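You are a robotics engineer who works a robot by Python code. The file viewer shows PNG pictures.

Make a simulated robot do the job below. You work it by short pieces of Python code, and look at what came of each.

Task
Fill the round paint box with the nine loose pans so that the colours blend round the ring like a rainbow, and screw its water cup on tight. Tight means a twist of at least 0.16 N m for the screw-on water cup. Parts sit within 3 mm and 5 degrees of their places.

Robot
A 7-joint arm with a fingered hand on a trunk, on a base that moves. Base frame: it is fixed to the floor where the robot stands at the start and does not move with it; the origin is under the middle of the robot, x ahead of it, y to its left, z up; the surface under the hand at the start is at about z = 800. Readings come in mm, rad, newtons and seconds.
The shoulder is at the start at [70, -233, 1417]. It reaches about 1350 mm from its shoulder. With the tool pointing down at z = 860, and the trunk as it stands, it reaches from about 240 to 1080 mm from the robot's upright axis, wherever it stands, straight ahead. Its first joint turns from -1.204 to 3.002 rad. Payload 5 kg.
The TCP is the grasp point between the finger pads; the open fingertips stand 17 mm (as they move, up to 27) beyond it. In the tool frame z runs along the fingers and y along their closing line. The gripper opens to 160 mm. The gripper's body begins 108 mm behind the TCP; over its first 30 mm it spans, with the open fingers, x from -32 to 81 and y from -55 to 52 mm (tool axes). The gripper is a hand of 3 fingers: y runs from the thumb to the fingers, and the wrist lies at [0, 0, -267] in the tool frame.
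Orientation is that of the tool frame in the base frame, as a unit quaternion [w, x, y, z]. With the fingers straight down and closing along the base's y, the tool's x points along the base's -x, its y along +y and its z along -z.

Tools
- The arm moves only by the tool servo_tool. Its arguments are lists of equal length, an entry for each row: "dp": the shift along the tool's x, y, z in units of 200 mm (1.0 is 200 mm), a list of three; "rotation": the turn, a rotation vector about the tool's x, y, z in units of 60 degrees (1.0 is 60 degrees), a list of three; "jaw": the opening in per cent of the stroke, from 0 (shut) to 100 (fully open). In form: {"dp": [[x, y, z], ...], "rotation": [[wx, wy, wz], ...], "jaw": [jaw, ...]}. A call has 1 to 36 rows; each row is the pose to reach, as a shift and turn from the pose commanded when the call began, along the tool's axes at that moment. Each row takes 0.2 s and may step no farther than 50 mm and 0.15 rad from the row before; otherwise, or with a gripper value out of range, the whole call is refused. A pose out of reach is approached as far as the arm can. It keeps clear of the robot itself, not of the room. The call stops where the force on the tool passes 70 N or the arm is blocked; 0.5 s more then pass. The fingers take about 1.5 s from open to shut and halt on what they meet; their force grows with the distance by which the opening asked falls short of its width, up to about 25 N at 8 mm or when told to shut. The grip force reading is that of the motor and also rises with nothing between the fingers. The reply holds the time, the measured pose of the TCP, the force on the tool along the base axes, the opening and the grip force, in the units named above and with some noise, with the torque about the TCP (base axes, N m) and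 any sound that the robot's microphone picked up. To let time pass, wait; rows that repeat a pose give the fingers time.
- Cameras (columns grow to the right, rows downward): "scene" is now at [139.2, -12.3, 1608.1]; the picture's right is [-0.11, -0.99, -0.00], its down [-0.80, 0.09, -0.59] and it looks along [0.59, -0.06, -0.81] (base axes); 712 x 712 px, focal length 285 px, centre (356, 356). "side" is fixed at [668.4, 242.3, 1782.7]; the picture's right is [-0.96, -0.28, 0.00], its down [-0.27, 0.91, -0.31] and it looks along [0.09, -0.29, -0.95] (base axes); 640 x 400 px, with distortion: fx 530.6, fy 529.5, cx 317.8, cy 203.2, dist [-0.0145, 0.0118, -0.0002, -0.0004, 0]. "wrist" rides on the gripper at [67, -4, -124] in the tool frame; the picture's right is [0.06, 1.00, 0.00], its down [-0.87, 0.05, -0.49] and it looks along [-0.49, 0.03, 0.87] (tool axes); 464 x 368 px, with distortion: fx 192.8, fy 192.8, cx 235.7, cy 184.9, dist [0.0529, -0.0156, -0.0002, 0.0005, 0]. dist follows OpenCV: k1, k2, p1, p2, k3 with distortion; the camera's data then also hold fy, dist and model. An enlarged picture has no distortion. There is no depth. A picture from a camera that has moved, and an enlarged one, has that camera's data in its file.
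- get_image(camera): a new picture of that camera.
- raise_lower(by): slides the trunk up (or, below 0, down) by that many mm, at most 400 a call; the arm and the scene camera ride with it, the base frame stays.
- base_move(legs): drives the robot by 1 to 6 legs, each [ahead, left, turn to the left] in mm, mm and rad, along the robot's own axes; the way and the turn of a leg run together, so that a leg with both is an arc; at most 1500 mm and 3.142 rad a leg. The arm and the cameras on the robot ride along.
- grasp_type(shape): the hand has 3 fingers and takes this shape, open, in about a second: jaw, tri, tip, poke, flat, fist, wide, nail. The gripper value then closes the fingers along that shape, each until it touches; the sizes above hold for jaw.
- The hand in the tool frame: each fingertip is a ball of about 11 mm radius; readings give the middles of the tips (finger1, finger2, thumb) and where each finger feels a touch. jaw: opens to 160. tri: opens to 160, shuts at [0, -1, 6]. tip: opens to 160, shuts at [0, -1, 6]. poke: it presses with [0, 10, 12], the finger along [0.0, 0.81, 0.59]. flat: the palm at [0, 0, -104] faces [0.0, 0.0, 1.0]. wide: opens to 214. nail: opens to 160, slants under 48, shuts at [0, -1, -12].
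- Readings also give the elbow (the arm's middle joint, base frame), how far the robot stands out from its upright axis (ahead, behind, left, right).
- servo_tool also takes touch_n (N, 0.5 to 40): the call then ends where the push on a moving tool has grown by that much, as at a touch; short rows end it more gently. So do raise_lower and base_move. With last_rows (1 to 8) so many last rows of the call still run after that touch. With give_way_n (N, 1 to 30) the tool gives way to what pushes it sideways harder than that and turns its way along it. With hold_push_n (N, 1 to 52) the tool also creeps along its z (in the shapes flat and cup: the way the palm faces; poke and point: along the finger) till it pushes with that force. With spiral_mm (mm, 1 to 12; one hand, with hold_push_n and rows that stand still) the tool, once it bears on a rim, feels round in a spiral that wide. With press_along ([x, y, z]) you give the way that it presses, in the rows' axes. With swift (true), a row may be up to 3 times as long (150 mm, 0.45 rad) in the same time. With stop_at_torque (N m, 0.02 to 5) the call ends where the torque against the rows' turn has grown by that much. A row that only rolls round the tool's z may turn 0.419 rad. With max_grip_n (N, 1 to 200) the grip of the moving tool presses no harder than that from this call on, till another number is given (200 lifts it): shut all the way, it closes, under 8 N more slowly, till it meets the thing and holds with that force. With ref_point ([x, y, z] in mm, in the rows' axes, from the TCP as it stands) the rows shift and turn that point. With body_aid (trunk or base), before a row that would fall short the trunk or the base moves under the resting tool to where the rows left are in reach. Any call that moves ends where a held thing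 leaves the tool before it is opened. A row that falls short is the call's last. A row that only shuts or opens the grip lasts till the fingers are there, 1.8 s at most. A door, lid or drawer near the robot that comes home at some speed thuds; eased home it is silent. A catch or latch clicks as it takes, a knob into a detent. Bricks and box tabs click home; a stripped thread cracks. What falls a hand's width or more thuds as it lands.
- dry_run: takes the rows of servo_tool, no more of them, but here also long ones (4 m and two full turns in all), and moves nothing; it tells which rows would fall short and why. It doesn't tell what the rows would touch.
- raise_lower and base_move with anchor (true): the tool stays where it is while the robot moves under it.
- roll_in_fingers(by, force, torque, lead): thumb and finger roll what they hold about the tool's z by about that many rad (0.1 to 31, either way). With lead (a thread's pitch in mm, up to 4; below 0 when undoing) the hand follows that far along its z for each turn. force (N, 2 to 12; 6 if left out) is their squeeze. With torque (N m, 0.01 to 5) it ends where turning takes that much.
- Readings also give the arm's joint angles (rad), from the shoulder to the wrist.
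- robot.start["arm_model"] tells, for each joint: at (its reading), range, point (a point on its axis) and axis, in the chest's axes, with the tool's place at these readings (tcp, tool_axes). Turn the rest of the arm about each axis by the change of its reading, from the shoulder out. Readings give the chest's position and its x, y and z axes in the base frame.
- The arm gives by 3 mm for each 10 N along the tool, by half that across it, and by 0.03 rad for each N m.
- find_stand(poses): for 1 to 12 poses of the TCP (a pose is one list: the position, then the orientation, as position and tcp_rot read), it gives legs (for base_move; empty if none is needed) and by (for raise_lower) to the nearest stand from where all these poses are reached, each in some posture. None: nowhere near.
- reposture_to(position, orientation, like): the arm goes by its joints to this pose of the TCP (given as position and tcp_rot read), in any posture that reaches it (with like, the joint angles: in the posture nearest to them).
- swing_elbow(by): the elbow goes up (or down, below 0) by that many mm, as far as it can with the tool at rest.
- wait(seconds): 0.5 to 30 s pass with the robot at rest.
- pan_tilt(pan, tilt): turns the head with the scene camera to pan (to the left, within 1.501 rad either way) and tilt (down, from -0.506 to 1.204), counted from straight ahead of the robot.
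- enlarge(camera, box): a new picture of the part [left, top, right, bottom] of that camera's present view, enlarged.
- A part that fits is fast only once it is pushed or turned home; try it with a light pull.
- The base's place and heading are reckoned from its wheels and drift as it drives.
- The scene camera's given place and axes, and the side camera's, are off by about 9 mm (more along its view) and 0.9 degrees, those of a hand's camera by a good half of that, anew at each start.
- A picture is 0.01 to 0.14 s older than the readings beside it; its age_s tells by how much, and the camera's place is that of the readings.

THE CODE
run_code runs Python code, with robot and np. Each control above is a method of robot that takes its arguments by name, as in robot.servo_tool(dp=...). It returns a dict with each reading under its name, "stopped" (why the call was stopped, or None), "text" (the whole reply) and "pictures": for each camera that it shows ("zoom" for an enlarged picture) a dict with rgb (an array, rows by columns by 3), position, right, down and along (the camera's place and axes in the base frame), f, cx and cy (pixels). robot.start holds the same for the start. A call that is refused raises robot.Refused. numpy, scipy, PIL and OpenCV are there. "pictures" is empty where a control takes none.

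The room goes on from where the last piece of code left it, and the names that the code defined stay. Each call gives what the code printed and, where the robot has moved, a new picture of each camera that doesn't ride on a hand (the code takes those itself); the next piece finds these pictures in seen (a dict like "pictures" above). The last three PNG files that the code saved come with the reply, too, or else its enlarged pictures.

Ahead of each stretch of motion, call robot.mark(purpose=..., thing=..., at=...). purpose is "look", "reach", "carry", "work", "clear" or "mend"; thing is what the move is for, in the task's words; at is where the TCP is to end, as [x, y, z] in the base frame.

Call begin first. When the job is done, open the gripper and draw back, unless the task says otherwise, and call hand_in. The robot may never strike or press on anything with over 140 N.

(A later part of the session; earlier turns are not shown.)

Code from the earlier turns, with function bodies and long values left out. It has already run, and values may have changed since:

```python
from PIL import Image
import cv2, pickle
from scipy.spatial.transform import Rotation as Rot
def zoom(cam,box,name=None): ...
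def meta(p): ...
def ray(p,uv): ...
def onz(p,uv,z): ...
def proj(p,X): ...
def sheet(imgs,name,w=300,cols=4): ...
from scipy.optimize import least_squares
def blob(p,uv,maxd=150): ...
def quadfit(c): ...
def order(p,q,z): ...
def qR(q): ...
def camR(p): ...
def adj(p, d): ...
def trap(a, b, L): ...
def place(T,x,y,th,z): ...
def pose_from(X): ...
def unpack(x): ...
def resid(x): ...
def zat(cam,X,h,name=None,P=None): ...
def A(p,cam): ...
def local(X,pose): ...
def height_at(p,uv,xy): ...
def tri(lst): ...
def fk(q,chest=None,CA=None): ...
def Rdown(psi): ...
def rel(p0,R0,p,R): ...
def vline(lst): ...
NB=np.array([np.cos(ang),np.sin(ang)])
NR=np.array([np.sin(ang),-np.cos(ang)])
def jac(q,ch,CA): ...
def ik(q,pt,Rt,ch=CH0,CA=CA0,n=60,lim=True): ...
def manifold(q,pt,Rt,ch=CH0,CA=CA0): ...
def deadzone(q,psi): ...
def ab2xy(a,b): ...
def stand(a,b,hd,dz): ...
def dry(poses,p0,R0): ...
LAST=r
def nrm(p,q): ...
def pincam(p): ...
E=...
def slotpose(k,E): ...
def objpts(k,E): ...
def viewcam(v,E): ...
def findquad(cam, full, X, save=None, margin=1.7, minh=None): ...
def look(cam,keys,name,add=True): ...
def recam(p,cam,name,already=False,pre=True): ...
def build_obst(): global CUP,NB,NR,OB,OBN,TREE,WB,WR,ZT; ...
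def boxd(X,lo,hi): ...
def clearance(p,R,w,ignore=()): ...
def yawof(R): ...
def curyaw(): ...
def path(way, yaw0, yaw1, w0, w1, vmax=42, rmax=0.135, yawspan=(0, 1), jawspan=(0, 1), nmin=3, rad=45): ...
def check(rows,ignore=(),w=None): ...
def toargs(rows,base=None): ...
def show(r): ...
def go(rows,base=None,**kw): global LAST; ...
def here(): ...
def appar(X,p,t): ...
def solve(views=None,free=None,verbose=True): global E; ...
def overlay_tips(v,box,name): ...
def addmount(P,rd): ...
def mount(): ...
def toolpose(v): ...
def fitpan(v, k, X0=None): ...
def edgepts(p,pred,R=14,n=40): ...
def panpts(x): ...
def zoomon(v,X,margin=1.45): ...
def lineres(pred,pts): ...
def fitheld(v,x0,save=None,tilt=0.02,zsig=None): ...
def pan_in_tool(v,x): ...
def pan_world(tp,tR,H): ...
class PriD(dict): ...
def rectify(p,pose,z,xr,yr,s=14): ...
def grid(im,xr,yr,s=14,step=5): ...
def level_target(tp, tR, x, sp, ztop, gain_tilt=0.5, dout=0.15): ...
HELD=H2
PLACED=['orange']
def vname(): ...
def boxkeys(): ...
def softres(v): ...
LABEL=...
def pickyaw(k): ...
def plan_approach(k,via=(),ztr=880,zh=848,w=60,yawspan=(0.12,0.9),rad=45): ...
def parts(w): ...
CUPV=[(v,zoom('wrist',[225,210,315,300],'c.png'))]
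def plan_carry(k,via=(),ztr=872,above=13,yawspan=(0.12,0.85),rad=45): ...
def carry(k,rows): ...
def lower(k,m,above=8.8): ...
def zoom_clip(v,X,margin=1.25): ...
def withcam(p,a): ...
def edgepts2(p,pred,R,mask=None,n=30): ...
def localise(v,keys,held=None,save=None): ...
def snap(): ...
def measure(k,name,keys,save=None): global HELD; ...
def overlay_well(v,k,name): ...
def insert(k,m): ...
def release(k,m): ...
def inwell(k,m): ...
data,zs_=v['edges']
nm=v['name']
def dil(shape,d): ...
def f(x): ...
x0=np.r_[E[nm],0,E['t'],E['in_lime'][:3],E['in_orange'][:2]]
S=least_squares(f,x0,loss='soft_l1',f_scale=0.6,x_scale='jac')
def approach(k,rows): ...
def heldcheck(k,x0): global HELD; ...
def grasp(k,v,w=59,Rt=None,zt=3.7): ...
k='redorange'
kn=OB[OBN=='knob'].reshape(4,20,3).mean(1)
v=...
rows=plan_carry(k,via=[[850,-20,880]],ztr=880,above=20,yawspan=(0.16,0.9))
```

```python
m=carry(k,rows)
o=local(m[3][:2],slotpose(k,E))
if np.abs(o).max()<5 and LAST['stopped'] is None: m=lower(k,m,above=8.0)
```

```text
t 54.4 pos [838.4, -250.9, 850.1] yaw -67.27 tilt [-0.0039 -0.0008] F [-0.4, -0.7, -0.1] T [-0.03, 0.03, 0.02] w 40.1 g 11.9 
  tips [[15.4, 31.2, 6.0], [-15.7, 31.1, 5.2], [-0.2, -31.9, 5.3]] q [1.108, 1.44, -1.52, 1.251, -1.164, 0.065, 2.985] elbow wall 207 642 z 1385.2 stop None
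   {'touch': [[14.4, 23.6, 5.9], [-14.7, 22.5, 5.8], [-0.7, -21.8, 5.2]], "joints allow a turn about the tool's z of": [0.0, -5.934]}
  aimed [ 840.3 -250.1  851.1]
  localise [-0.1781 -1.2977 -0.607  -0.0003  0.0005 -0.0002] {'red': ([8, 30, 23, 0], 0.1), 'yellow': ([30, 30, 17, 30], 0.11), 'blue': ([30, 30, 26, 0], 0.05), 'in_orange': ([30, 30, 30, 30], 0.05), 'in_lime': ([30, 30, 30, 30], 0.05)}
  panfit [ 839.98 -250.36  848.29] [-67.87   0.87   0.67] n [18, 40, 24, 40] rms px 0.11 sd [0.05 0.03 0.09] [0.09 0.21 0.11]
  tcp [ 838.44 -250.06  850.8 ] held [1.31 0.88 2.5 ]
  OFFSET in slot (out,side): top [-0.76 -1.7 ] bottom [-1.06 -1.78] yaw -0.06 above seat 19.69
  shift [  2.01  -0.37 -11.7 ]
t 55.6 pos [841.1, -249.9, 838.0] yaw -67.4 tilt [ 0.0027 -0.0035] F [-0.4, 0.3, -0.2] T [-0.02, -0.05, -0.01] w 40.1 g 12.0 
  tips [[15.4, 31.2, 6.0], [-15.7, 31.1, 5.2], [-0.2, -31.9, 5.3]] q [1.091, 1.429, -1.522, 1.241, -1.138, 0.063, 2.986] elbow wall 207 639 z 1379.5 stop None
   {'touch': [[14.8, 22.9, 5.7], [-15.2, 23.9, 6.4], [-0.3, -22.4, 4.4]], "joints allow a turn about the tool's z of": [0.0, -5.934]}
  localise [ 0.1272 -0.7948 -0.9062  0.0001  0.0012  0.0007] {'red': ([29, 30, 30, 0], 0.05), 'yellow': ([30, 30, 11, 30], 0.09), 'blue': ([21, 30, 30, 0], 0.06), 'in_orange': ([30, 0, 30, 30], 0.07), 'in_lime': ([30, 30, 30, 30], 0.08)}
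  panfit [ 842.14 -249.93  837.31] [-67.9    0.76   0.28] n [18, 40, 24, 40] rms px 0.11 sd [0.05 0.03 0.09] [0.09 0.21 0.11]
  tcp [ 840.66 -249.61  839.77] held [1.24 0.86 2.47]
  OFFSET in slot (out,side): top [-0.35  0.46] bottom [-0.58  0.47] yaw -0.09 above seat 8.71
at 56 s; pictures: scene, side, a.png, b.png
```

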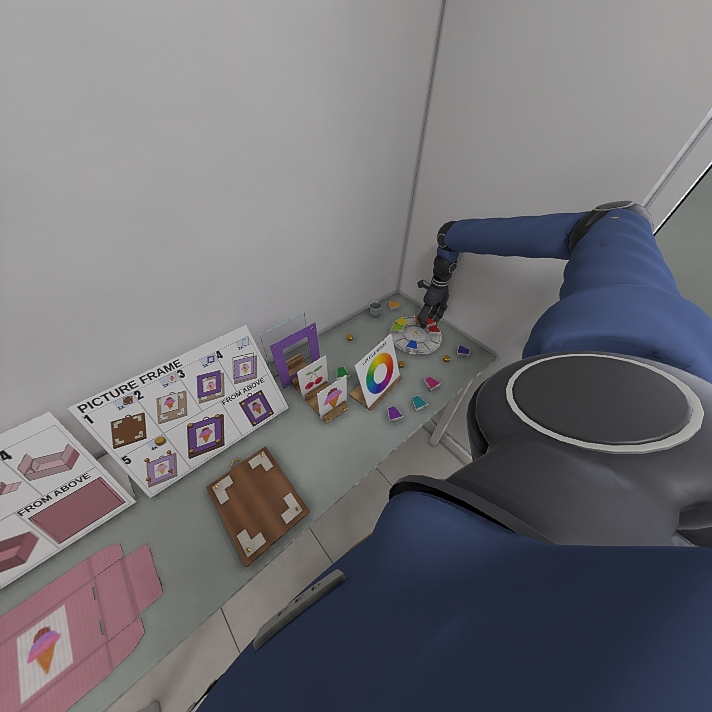

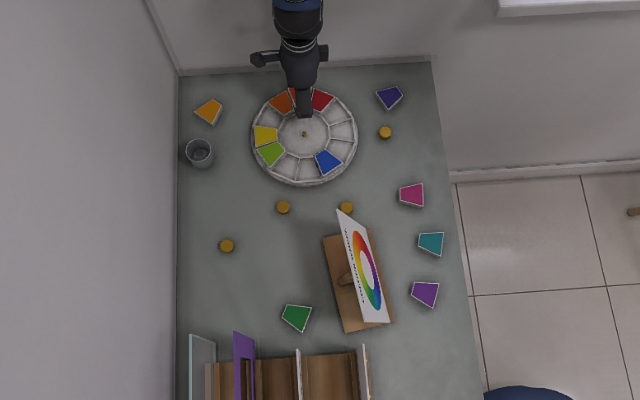

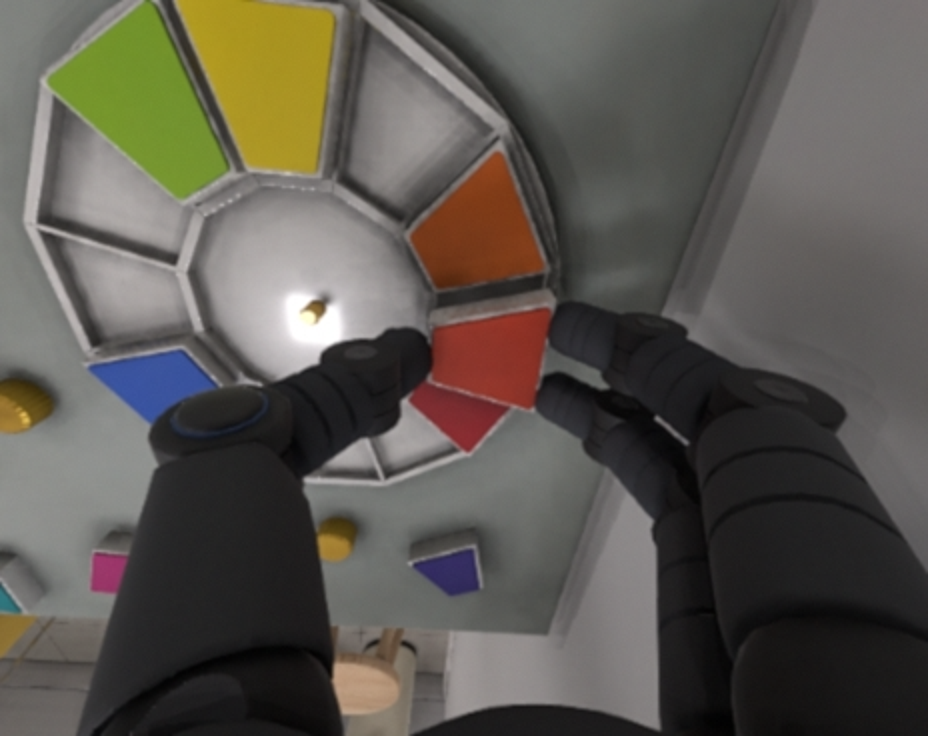

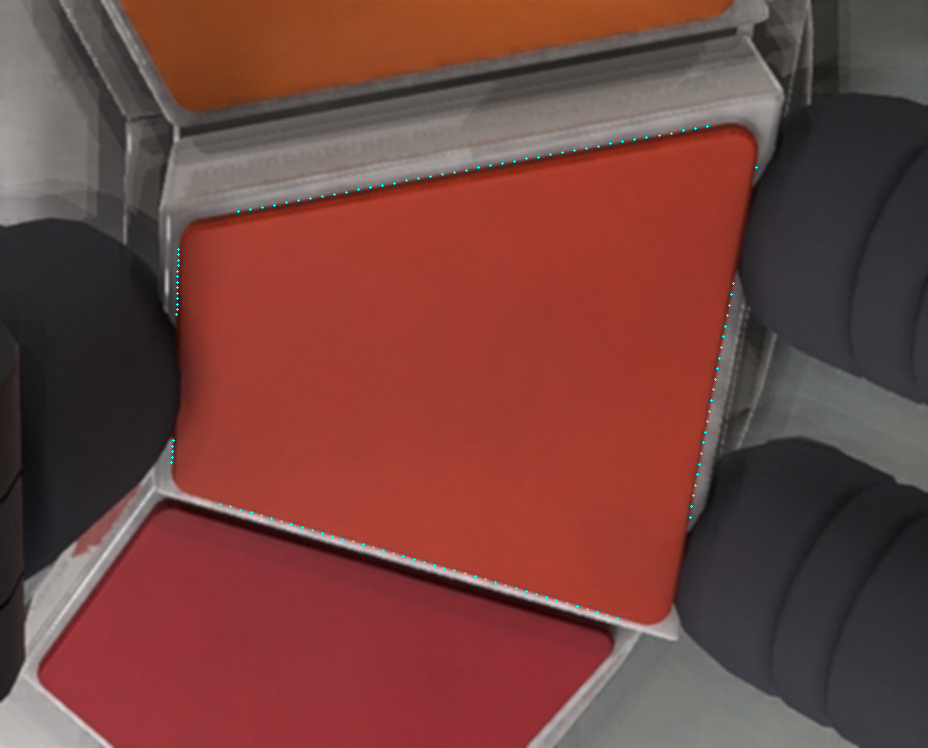

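```python
def inwell(k,m):
    x=m[3];o=local(x[:2],slotpose(k,E));return x[2]-E['z'][1]<3.8 and np.abs(o).max()<1.5
def release(k,m):
    v,tp,tR,x=m;sp=slotpose(k,E);Z1=E['z'][1]
    robot.mark(purpose='clear',thing=LABEL[k],at=[float(a) for a in tp+[0,0,2]])
    go([(tp+[0,0,0.3],tR,50),(tp+[0,0,1],tR,57),(tp+[0,0,2],tR,59)],base=(tp,tR))
    v=snap();localise(v,boxkeys())
    x=fitheld(v,np.r_[sp[:2],Z1,sp[2],0,0],'c.png');print('  SEATED: offset',local(x[:2],sp).round(2),'dz',round(x[2]-Z1,2))
    a=viewcam(v,E)['position'];xy=a+(x[:3]-a)*(Z1-a[2])/(x[2]-a[2])
    E['in_'+k]=np.r_[xy[:2],x[3],Z1];PLACED.append(k)
    return x
m=insert(k,m)
if inwell(k,m): release(k,m)
```

```text
shift [-0.14 -0.72 -6.71]
t 57.3 pos [840.4, -250.3, 835.6] yaw -67.4 tilt [ 0.0024 -0.0016] F [-2.9, 1.0, 1.0] T [0.02, 0.02, 0.01] w 40.9 g 12.0 
  tips [[15.4, 31.2, 6.0], [-15.0, 29.4, 6.2], [-0.6, -32.4, 5.3]] q [1.086, 1.424, -1.522, 1.229, -1.133, 0.068, 2.981] elbow wall 209 637 z 1375.3 stop stopped in row 5: the force on the tool changed by as much as was asked; the commanded pose now lies on the row's line, as far along as the tool got
   {'touch': [[14.8, 22.8, 5.6], [-14.7, 21.9, 6.4], [0.7, -22.9, 5.8]], "joints allow a turn about the tool's z of": [0.0, -5.934], 'stopped in row 5': "the force on the tool changed by as much as was asked; the commanded pose now lies on the row's line, as far along as the tool got"}
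  localise [-0.6683  0.9397 -1.2866  0.0008  0.0018  0.0013] {'red': ([30, 30, 30, 30], 0.03), 'yellow': ([30, 30, 5, 30], 0.09), 'blue': ([19, 30, 30, 5], 0.05), 'in_orange': ([30, 0, 30, 30], 0.07), 'in_lime': ([30, 30, 29, 30], 0.05)}
  panfit [ 843.01 -250.55  833.25] [-67.91   0.42  -0.3 ] n [17, 40, 24, 40] rms px 0.11 sd [0.04 0.03 0.09] [0.09 0.2  0.11]
  tcp [ 841.8  -250.74  835.44] held [1.19 0.29 2.2 ]
  OFFSET in slot (out,side): top [0.55 1.04] bottom [0.48 1.16] yaw -0.09 above seat 4.64
at 57 s; pictures: scene, side, b.png
```

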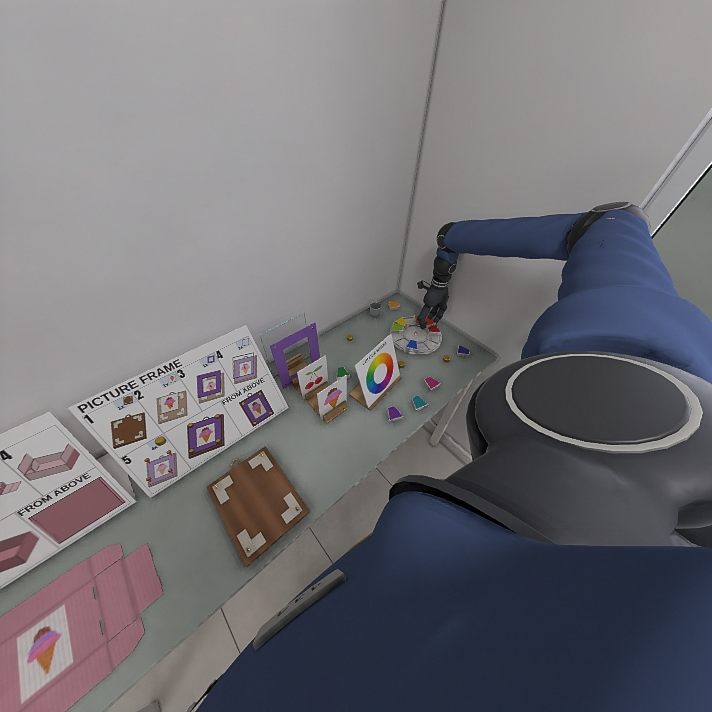

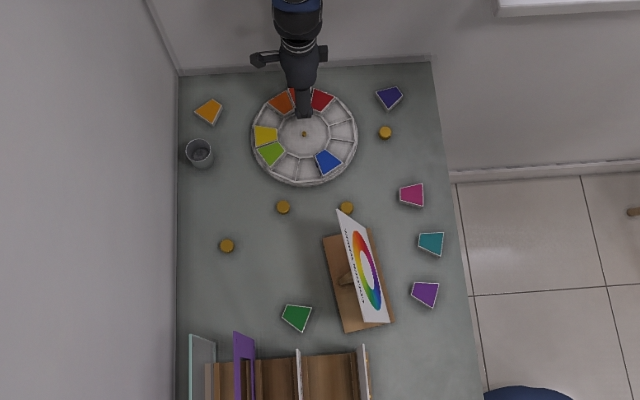

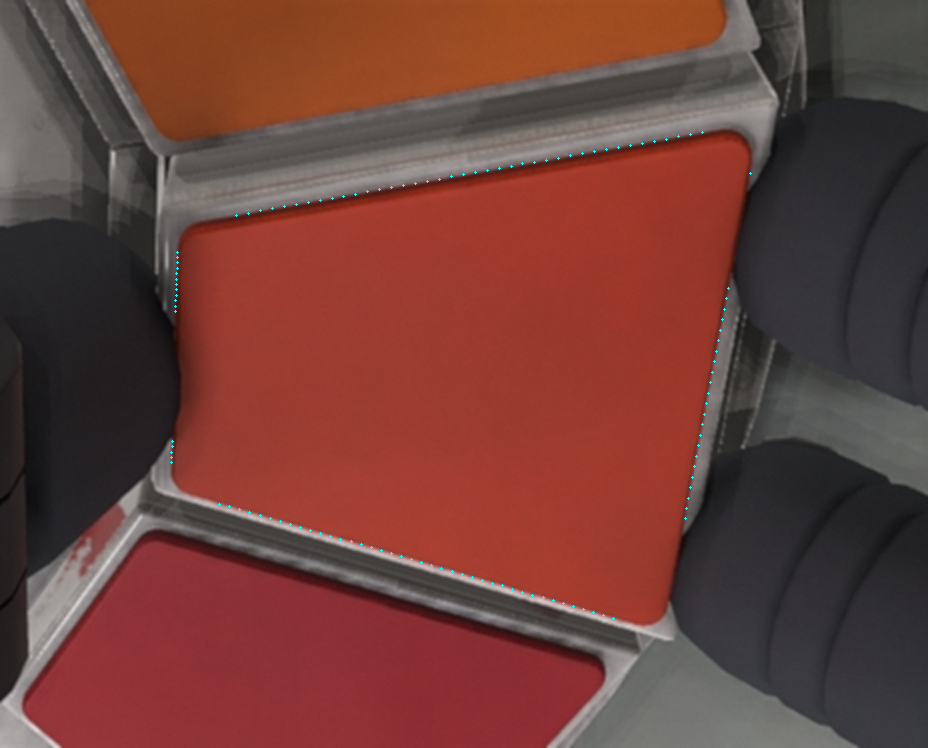

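```python
def nudge(k,m):
    v,tp,tR,x=m;sp=slotpose(k,E)
    pt,Rt=level_target(tp,tR,x,sp,E['z'][1]+1.8,gain_tilt=0,dout=0.1);d=pt-tp;print('  nudge',d.round(2))
    go([(tp+d*[1.1,1.1,f],tR,0) for f in (0.0,0.35,0.7,1.0)],base=(tp,tR),touch_n=3)
    return measure(k,None,boxkeys(),'b.png')
m=nudge(k,m)
if inwell(k,m): release(k,m)
```

```text
nudge [-1.2  -0.06 -2.84]
t 59.0 pos [840.4, -252.1, 832.3] yaw -67.16 tilt [ 0.0024 -0.0016] F [0.1, -0.2, 0.9] T [-0.04, -0.01, 0.0] w 40.9 g 11.8 
  tips [[15.4, 31.2, 6.0], [-15.0, 29.4, 6.2], [-0.6, -32.4, 5.3]] q [1.08, 1.426, -1.522, 1.234, -1.129, 0.065, 2.985] elbow wall 207 637 z 1378.6 stop stopped in row 4: the force on the tool changed by as much as was asked; the commanded pose now lies on the row's line, as far along as the tool got
   {'touch': [[14.6, 23.2, 6.9], [-14.8, 22.5, 7.0], [0.1, -23.2, 5.2]], "joints allow a turn about the tool's z of": [0.0, -5.934], 'stopped in row 4': "the force on the tool changed by as much as was asked; the commanded pose now lies on the row's line, as far along as the tool got"}
  localise [-0.2372  0.9639 -1.1511 -0.0016  0.0014  0.0002] {'red': ([30, 30, 30, 30], 0.03), 'yellow': ([30, 30, 0, 30], 0.07), 'blue': ([19, 30, 30, 6], 0.07), 'in_orange': ([30, 0, 30, 30], 0.08), 'in_lime': ([30, 30, 24, 29], 0.06)}
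  panfit [ 842.11 -250.    831.54] [-67.82   0.03  -0.31] n [17, 40, 25, 40] rms px 0.11 sd [0.04 0.03 0.08] [0.08 0.2  0.11]
  tcp [ 840.76 -250.22  833.82] held [1.33 0.3  2.29]
  OFFSET in slot (out,side): top [-0.3   0.41] bottom [-0.28  0.5 ] yaw -0.01 above seat 2.93
t 60.8 pos [840.1, -250.1, 834.4] yaw -67.27 tilt [ 0.0047 -0.0031] F [0.1, -0.6, -0.4] T [0.01, 0.01, -0.03] w 58.3 g 0.0 
  tips [[15.2, 39.0, 6.1], [-15.0, 40.0, 5.9], [0.4, -40.4, 4.4]] q [1.082, 1.428, -1.52, 1.236, -1.131, 0.065, 2.985] elbow wall 206 636 z 1377.7 stop None
   {"joints allow a turn about the tool's z of": [0.0, -5.934]}
  localise [ 0.1426  0.6354 -1.0175 -0.0015  0.0001  0.0009] {'red': ([30, 30, 30, 30], 0.03), 'yellow': ([30, 30, 0, 30], 0.09), 'blue': ([16, 30, 24, 0], 0.05), 'in_orange': ([30, 30, 30, 30], 0.06), 'in_lime': ([30, 30, 26, 30], 0.05)}
  panfit [ 841.66 -250.04  828.57] [292.26   0.04  -0.12] n [40, 40, 40, 40] rms px 0.08 sd [0.03 0.02 0.06] [0.06 0.16 0.1 ]
  SEATED: offset [-0.44 -0.02] dz -0.04
at 61 s; pictures: scene, side, b.png, c.png
```

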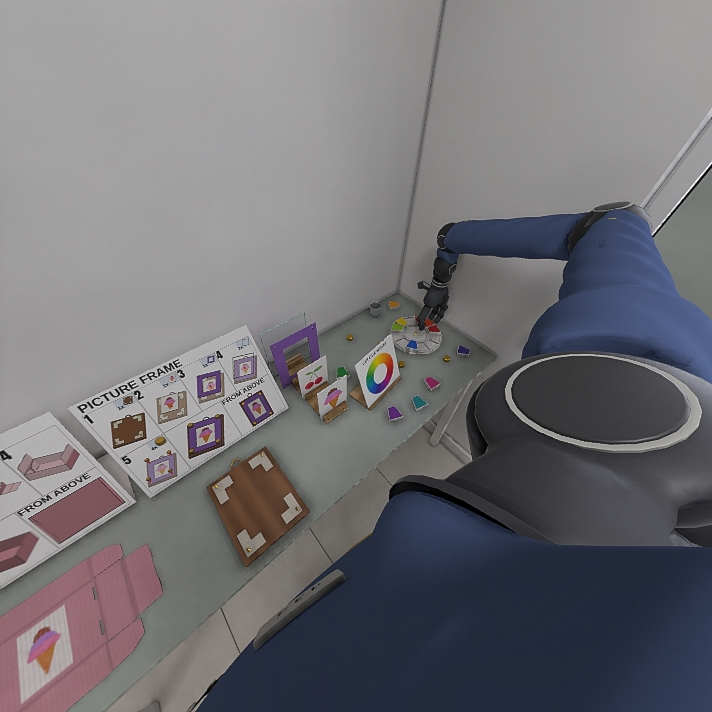

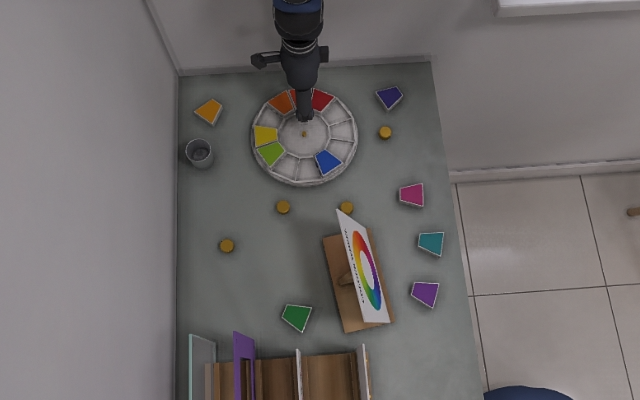

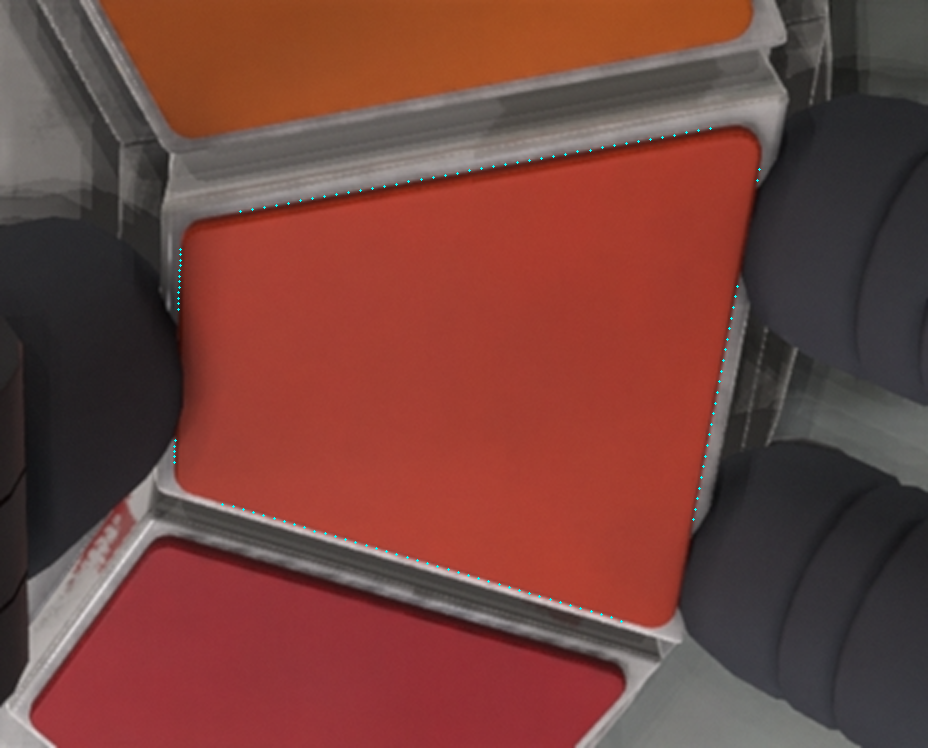

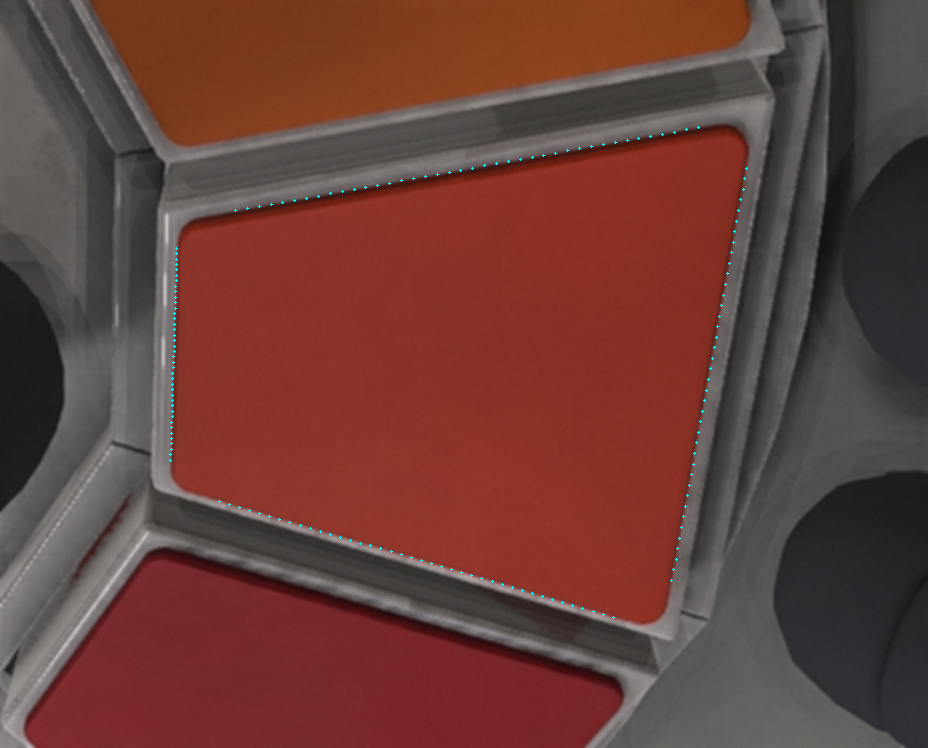

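```python
v=snap();tp,tR=toolpose(v);a=withcam(v['full'],viewcam(v,E))
Image.fromarray(np.clip((cv2.resize(v['full']['rgb'],None,fx=3,fy=3,interpolation=cv2.INTER_CUBIC)/255.)**0.6*255,0,255).astype(np.uint8)).save('a.png')
def on_toolx(uv,xx):
    d=tR.T@ray(a,np.array(uv,float));o=tR.T@(a['position']-tp);return (o+d*(xx-o[0])/d[0]).round(1)
for xx in (24,27,30): print(xx,on_toolx((437,212),xx),on_toolx((403,198),xx),on_toolx((356,167),xx))
vs=dict(cam='scene',pre=False,name='sx',P=None)
p=zoom('scene',[400,255,470,335],'b.png')
p2=zoom('side',[240,10,360,130],'c.png')
build_obst()
```

```text
24 [ 24.   76.5 -60.2] [ 24.   70.1 -50.3] [ 24.   67.9 -15.4]
27 [ 27.   70.6 -64.7] [ 27.   64.7 -55.4] [ 27.   62.6 -22.9]
30 [ 30.   64.7 -69.2] [ 30.   59.2 -60.6] [ 30.   57.3 -30.4]
card [614. 156. 977.] [702.  -1. 976.] cup [991.2 -76.2 850.1] walls 951.3030565331348 629.2213094881597 21.03426163171075
at 61 s; pictures: a.png, b.png, c.png
```

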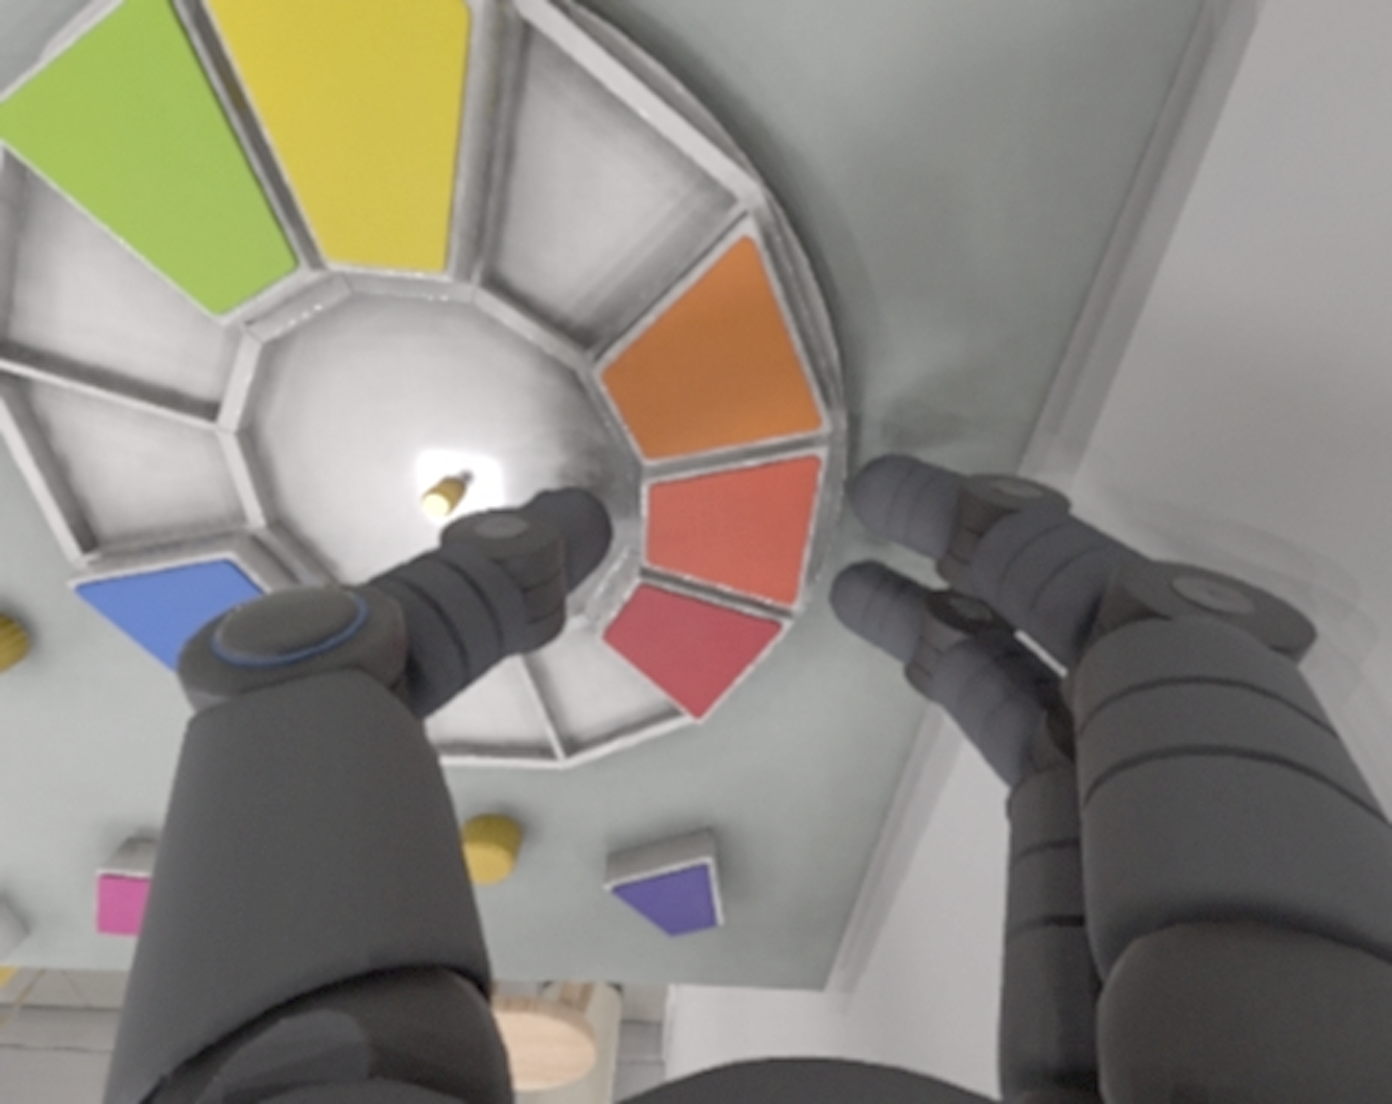

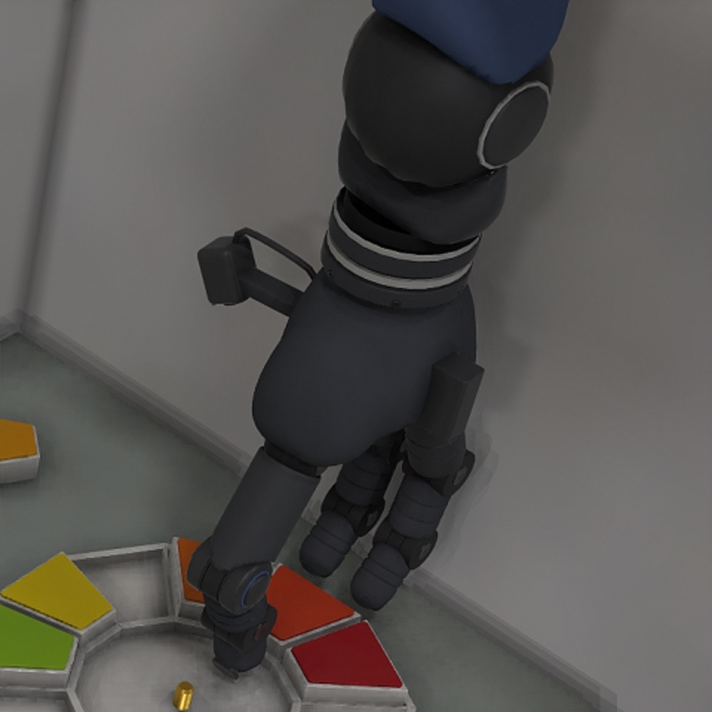

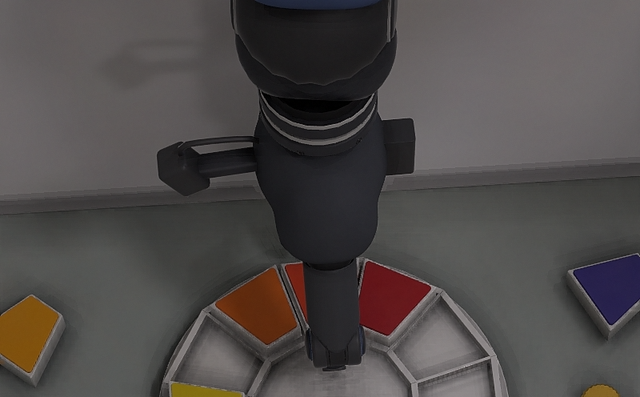

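```python
ps_=viewcam(dict(cam='scene',pre=False,name='s1',P=dict(p)),E);pd_=viewcam(dict(cam='side',pre=False,name='x',P=dict(p2)),E)
for a_,b_ in (((483,368),(414,118)),((453,388),(414,141)),((440,445),(414,172))):
    X,e=tri([(ps_,a_),(pd_,b_)]);print((tR.T@(X-tp)).round(),e)
def parts(w):
    h=w/2
    return dict(body=([-35,-57,-190],[35,57,-100]),cam=([30,-20,-150],[85,12,-105]),wrist=([-42,-42,-380],[42,42,-190]),block=([-53,5,-165],[-30,40,-100]),
      pip=([-27,20,-104],[27,h+42,-42]),dip=([-27,h,-42],[27,h+33,-8]),tips=([-26,h-2,-8],[26,h+23,17.5]),
      tpip=([-17,-h-44,-104],[17,-20,-42]),tdip=([-15,-h-35,-42],[15,-h,-8]),ttip=([-12,-h-26,-8],[12,-h+2,19.5]))
def Rlean(yaw,lean): return Rdown(yaw)@Rot.from_rotvec([0,-lean,0]).as_matrix()
k='amber'
for dy,ox,ln in ((0,0,0),(6,2,0),(6,2,2),(8,2,2),(10,2,2)):
    R=Rlean(E[k][2]+np.radians(dy),np.radians(ln));print(dy,ox,ln,'top moves',(-R[:,2]@np.r_[NB,0]).round(3),[clearance(np.r_[E[k][:2],z]-R@[-ox,0.8,0],R,56) for z in (848,820)])
```

```text
[ -50.    5. -160.] [0.55, 0.55]
[ -48.   -8. -156.] [2.31, 2.31]
[ -49.   -7. -126.] [1.64, 1.64]
0 0 0 top moves 0.0 [(np.float64(5.355088206606638), 'block-backwall'), (np.float64(5.355088206606638), 'block-backwall')]
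6 2 0 top moves 0.0 [(np.float64(6.886616268630519), 'block-backwall'), (np.float64(6.886616268630519), 'block-backwall')]
6 2 2 top moves -0.029 [(np.float64(9.789671743926988), 'block-backwall'), (np.float64(9.789671743926988), 'block-backwall')]
8 2 2 top moves -0.029 [(np.float64(10.017342711702781), 'block-backwall'), (np.float64(10.017342711702781), 'block-backwall')]
10 2 2 top moves -0.03 [(np.float64(10.319455352224395), 'block-backwall'), (np.float64(10.319455352224395), 'block-backwall')]
at 61 s; pictures: none, as the robot has not moved
```

```python
_old=parts
def parts(w):
    d=_old(w);d['block']=([-52,-13,-165],[-30,15,-115]);return d
for dy,ox,ln in ((0,0,0),(7,2,0),(7,2,1.5),(10,2,0)):
    R=Rlean(E[k][2]+np.radians(dy),np.radians(ln));print(dy,ox,ln,[clearance(np.r_[E[k][:2],z]-R@[-ox,0.8,0],R,57) for z in (848,820)])
yw=E[k][2]+np.radians(7);Rg=Rdown(yw);hov=np.r_[E[k][:2],850]-Rg@[-2,0.8,0]-np.r_[NB,0]*3;h=here()
rows=path([h,np.r_[h[:2],882],np.r_[hov[:2]-NB*55+NR*5,885],np.r_[hov[:2],880],hov],curyaw(),yw,59.5,57,yawspan=(0.1,0.78),rad=35)
check(rows);print([(p.round().tolist(),round(np.degrees(y)),round(clearance(p,Rdown(y),57)[0])) for p,y,_ in rows])
print(robot.dry_run(**toargs(rows))['text'])
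```

```text
0 0 0 [(np.float64(5.343469231804306), 'pip-backwall'), (np.float64(5.343469231804306), 'pip-backwall')]
7 2 0 [(np.float64(11.829549208709295), 'pip-backwall'), (np.float64(11.829549208709295), 'pip-backwall')]
7 2 1.5 [(np.float64(12.753890024174552), 'pip-backwall'), (np.float64(11.878859867873684), 'pip-cup')]
10 2 0 [(np.float64(14.181080967612047), 'body-backwall'), (np.float64(12.6719358839238), 'pip-cup')]
rows 23 min clearance 14.8 pip-backwall row 22 [1007. -180.  850.]
[([840.0, -250.0, 851.0], -67, 23), ([842.0, -249.0, 867.0], -63, 21), ([849.0, -247.0, 876.0], -55, 19), ([857.0, -244.0, 880.0], -48, 19), ([864.0, -241.0, 882.0], -40, 20), ([871.0, -238.0, 883.0], -33, 22), ([878.0, -235.0, 883.0], -26, 25), ([885.0, -233.0, 883.0], -18, 29), ([891.0, -230.0, 883.0], -11, 35), ([898.0, -228.0, 883.0], -3, 39), ([904.0, -225.0, 884.0], 4, 41), ([910.0, -223.0, 884.0], 12, 41), ([916.0, -220.0, 884.0], 19, 42), ([923.0, -218.0, 884.0], 26, 42), ([929.0, -215.0, 884.0], 34, 41), ([936.0, -212.0, 884.0], 41, 42), ([943.0, -209.0, 884.0], 49, 38), ([951.0, -206.0, 884.0], 56, 34), ([959.0, -203.0, 884.0], 63, 32), ([969.0, -198.0, 884.0], 71, 30), ([984.0, -191.0, 882.0], 78, 28), ([1006.0, -180.0, 866.0], 78, 15), ([1007.0, -180.0, 850.0], 78, 15)]
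every row is in reach
fingertips at the last pose, as now bent (base frame): [[1000.0, -138.0, 845.0], [1029.0, -145.0, 845.0], [997.0, -221.0, 846.0]]
at 61 s; pictures: scene, side
```

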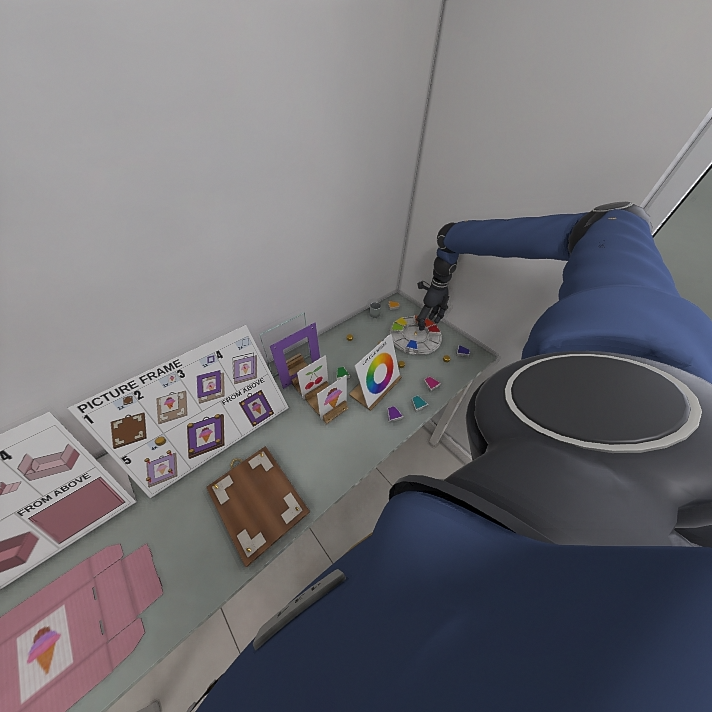

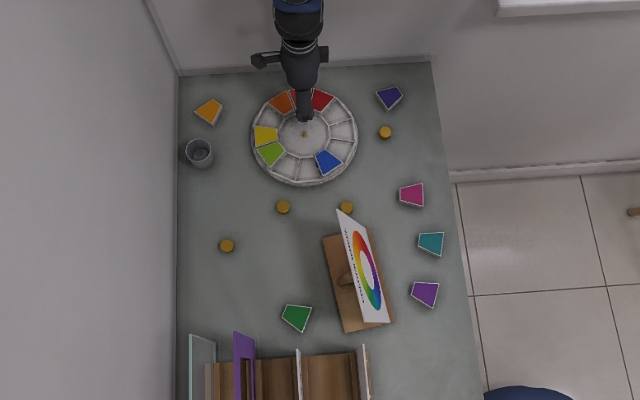

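```python
a,b=rows[-3],rows[-2]
rows2=rows[:-2]+[(np.array([998,-184,876.]),yw,57),(np.array([1005.5,-180.3,864.]),yw,57),(rows[-1][0]+[0,0,4],yw,57),rows[-1]]
check(rows2)
v=approach(k,rows2)
CUPV.append((v,zoom('wrist',[260,0,464,160],'b.png')))
tp,tR=toolpose(v);print(clearance(tp,tR,57))
zoom('side',[150,60,270,180],'c.png');
```

```text
rows 25 min clearance 14.8 pip-backwall row 23 [1007. -180.  854.]
t 66.1 pos [1007.3, -179.2, 850.4] yaw 77.37 tilt [ 0.006  -0.0007] F [0.3, 0.4, -0.8] T [0.0, 0.01, 0.0] w 57.8 g 0.2 
  tips [[14.9, 38.8, 6.5], [-15.2, 38.9, 5.8], [0.4, -40.4, 4.4]] q [1.325, 1.047, -1.74, 0.675, -1.216, 0.209, 0.312] elbow wall 300 444 z 1350.7 stop None
   {"joints allow a turn about the tool's z of": [2.967, -3.665]}
  aimed [1006.7 -179.7  850. ]
  panfit [1012.17 -177.06  815.44] [70.62  0.02  0.12] n [40, 40, 40, 40] rms px 0.12 sd [0.03 0.01 0.07] [0.05 0.1  0.09]
  expected [1011.6 -178.3] 70.6 tcp [1006.8 -178.9  850. ]
(np.float64(14.549806295934104), 'pip-backwall')
at 66 s; pictures: scene, side, a.png, b.png, c.png
```

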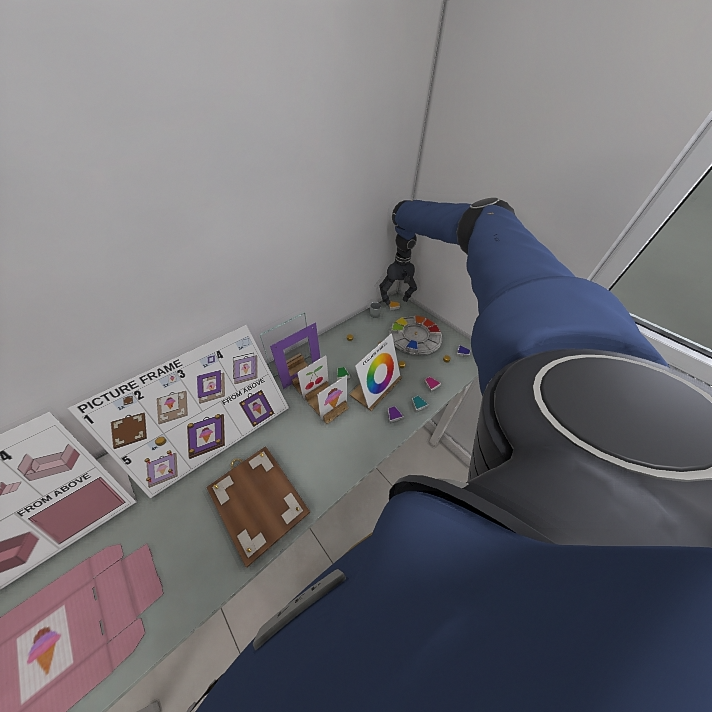

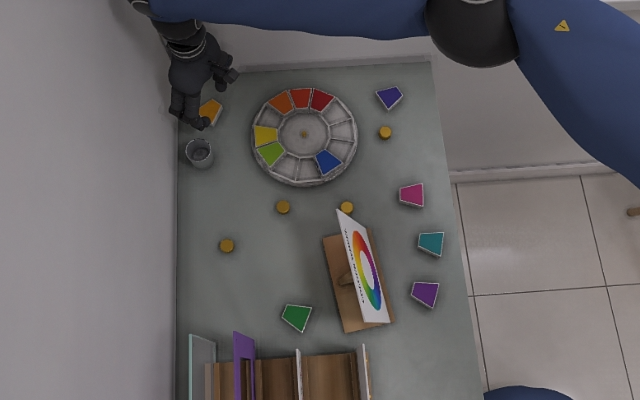

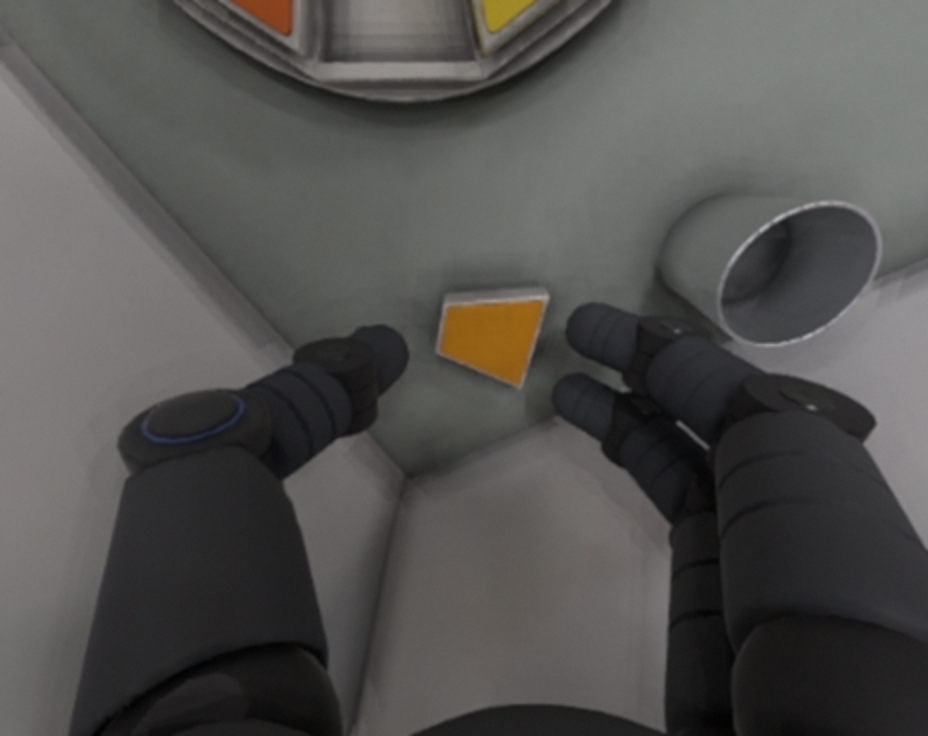

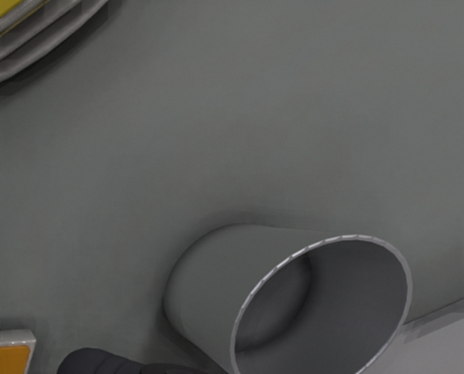

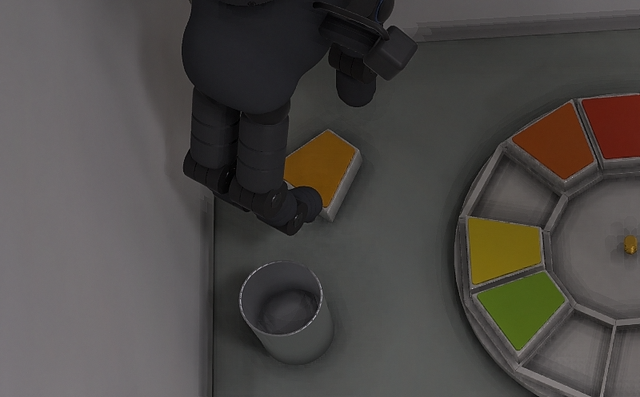

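```python
CUPV[-1]=(v,zoom('wrist',[322,85,452,185],'c.png'))
def grasp(k,v,w=59,Rt=None,zt=3.7,dyaw=0,ox=0):
    tp,tR=toolpose(v);x=v['pan'];yw=x[3]+dyaw
    if Rt is None:
        Rt=Rdown(yw);tl=Rot.from_matrix(Rdown(yawof(tR))@tR.T).as_rotvec()
        Rt=Rot.from_rotvec(-0.5*tl).as_matrix()@Rt   # correct half of the tilt
    tg=x[:3]-Rt@[ox,0.8,zt];d=tg-tp;print('  shift',d.round(2),clearance(tg,Rt,w))
    rows=[(tp+d*[a,a,b],Rt,w) for a,b in ((0.6,0.22),(1,0.55),(1,0.83),(1,0.97),(1,1))]+[(tg,Rt,0)]*2
    go(rows,base=(tp,tR),max_grip_n=12)
    return heldcheck(k,x+[0,0,0,dyaw*0.6,0,0])
v=grasp(k,v,w=57,dyaw=np.radians(7),ox=-2)
h=here()
rows=plan_carry(k,via=[np.r_[h[:2]-NB*45,872]],ztr=868,above=20,yawspan=(0.3,0.9),rad=30)
print([round(clearance(p,Rdown(y),45)[0]) for p,y,_ in rows])
```

```text
shift [  3.19   1.54 -30.86] (np.float64(10.992118009604042), 'pip-backwall')
t 69.3 pos [1009.6, -179.6, 820.1] yaw 77.6 tilt [-0.0018  0.0022] F [-0.6, 0.4, -0.4] T [0.01, -0.01, 0.0] w 40.9 g 11.7 
  tips [[14.6, 33.5, 6.2], [-15.6, 31.0, 6.0], [0.0, -31.7, 4.4]] q [1.276, 0.997, -1.742, 0.583, -1.194, 0.25, 0.283] elbow wall 318 425 z 1327.2 stop None
   {'mean force': [-0.04, -0.16, 0.18], 'touch': [[15.8, 25.6, 6.6], [-13.8, 23.3, 5.8], [-1.1, -20.6, 5.0]], "joints allow a turn about the tool's z of": [3.142, -3.665]}
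  panfit [1010.96 -178.95  817.05] [72.44 -1.14 -0.19] n [13, 40, 22, 40] rms px 0.18 sd [0.06 0.02 0.11] [0.1  0.2  0.14]
  HELD [-1.39  1.46  3.01] [ 1.07 -0.7   4.99]
rows 14 min clearance 12.8 body-backwall row 0 [1010. -180.  836.]
[([1010.0, -180.0, 836.0], 78), ([1000.0, -183.0, 866.0], 78), ([985.0, -189.0, 870.0], 71), ([974.0, -192.0, 871.0], 63), ([965.0, -193.0, 871.0], 56), ([957.0, -194.0, 871.0], 48), ([949.0, -194.0, 871.0], 41), ([941.0, -194.0, 871.0], 33), ([933.0, -193.0, 870.0], 25), ([925.0, -193.0, 870.0], 18), ([916.0, -192.0, 869.0], 10), ([905.0, -191.0, 868.0], 3), ([892.0, -190.0, 865.0], -3), ([886.0, -190.0, 852.0], -3)]
[13, 23, 33, 36, 41, 46, 48, 51, 55, 59, 65, 72, 76, 78]
at 69 s; pictures: scene, side, c.png, b.png
```

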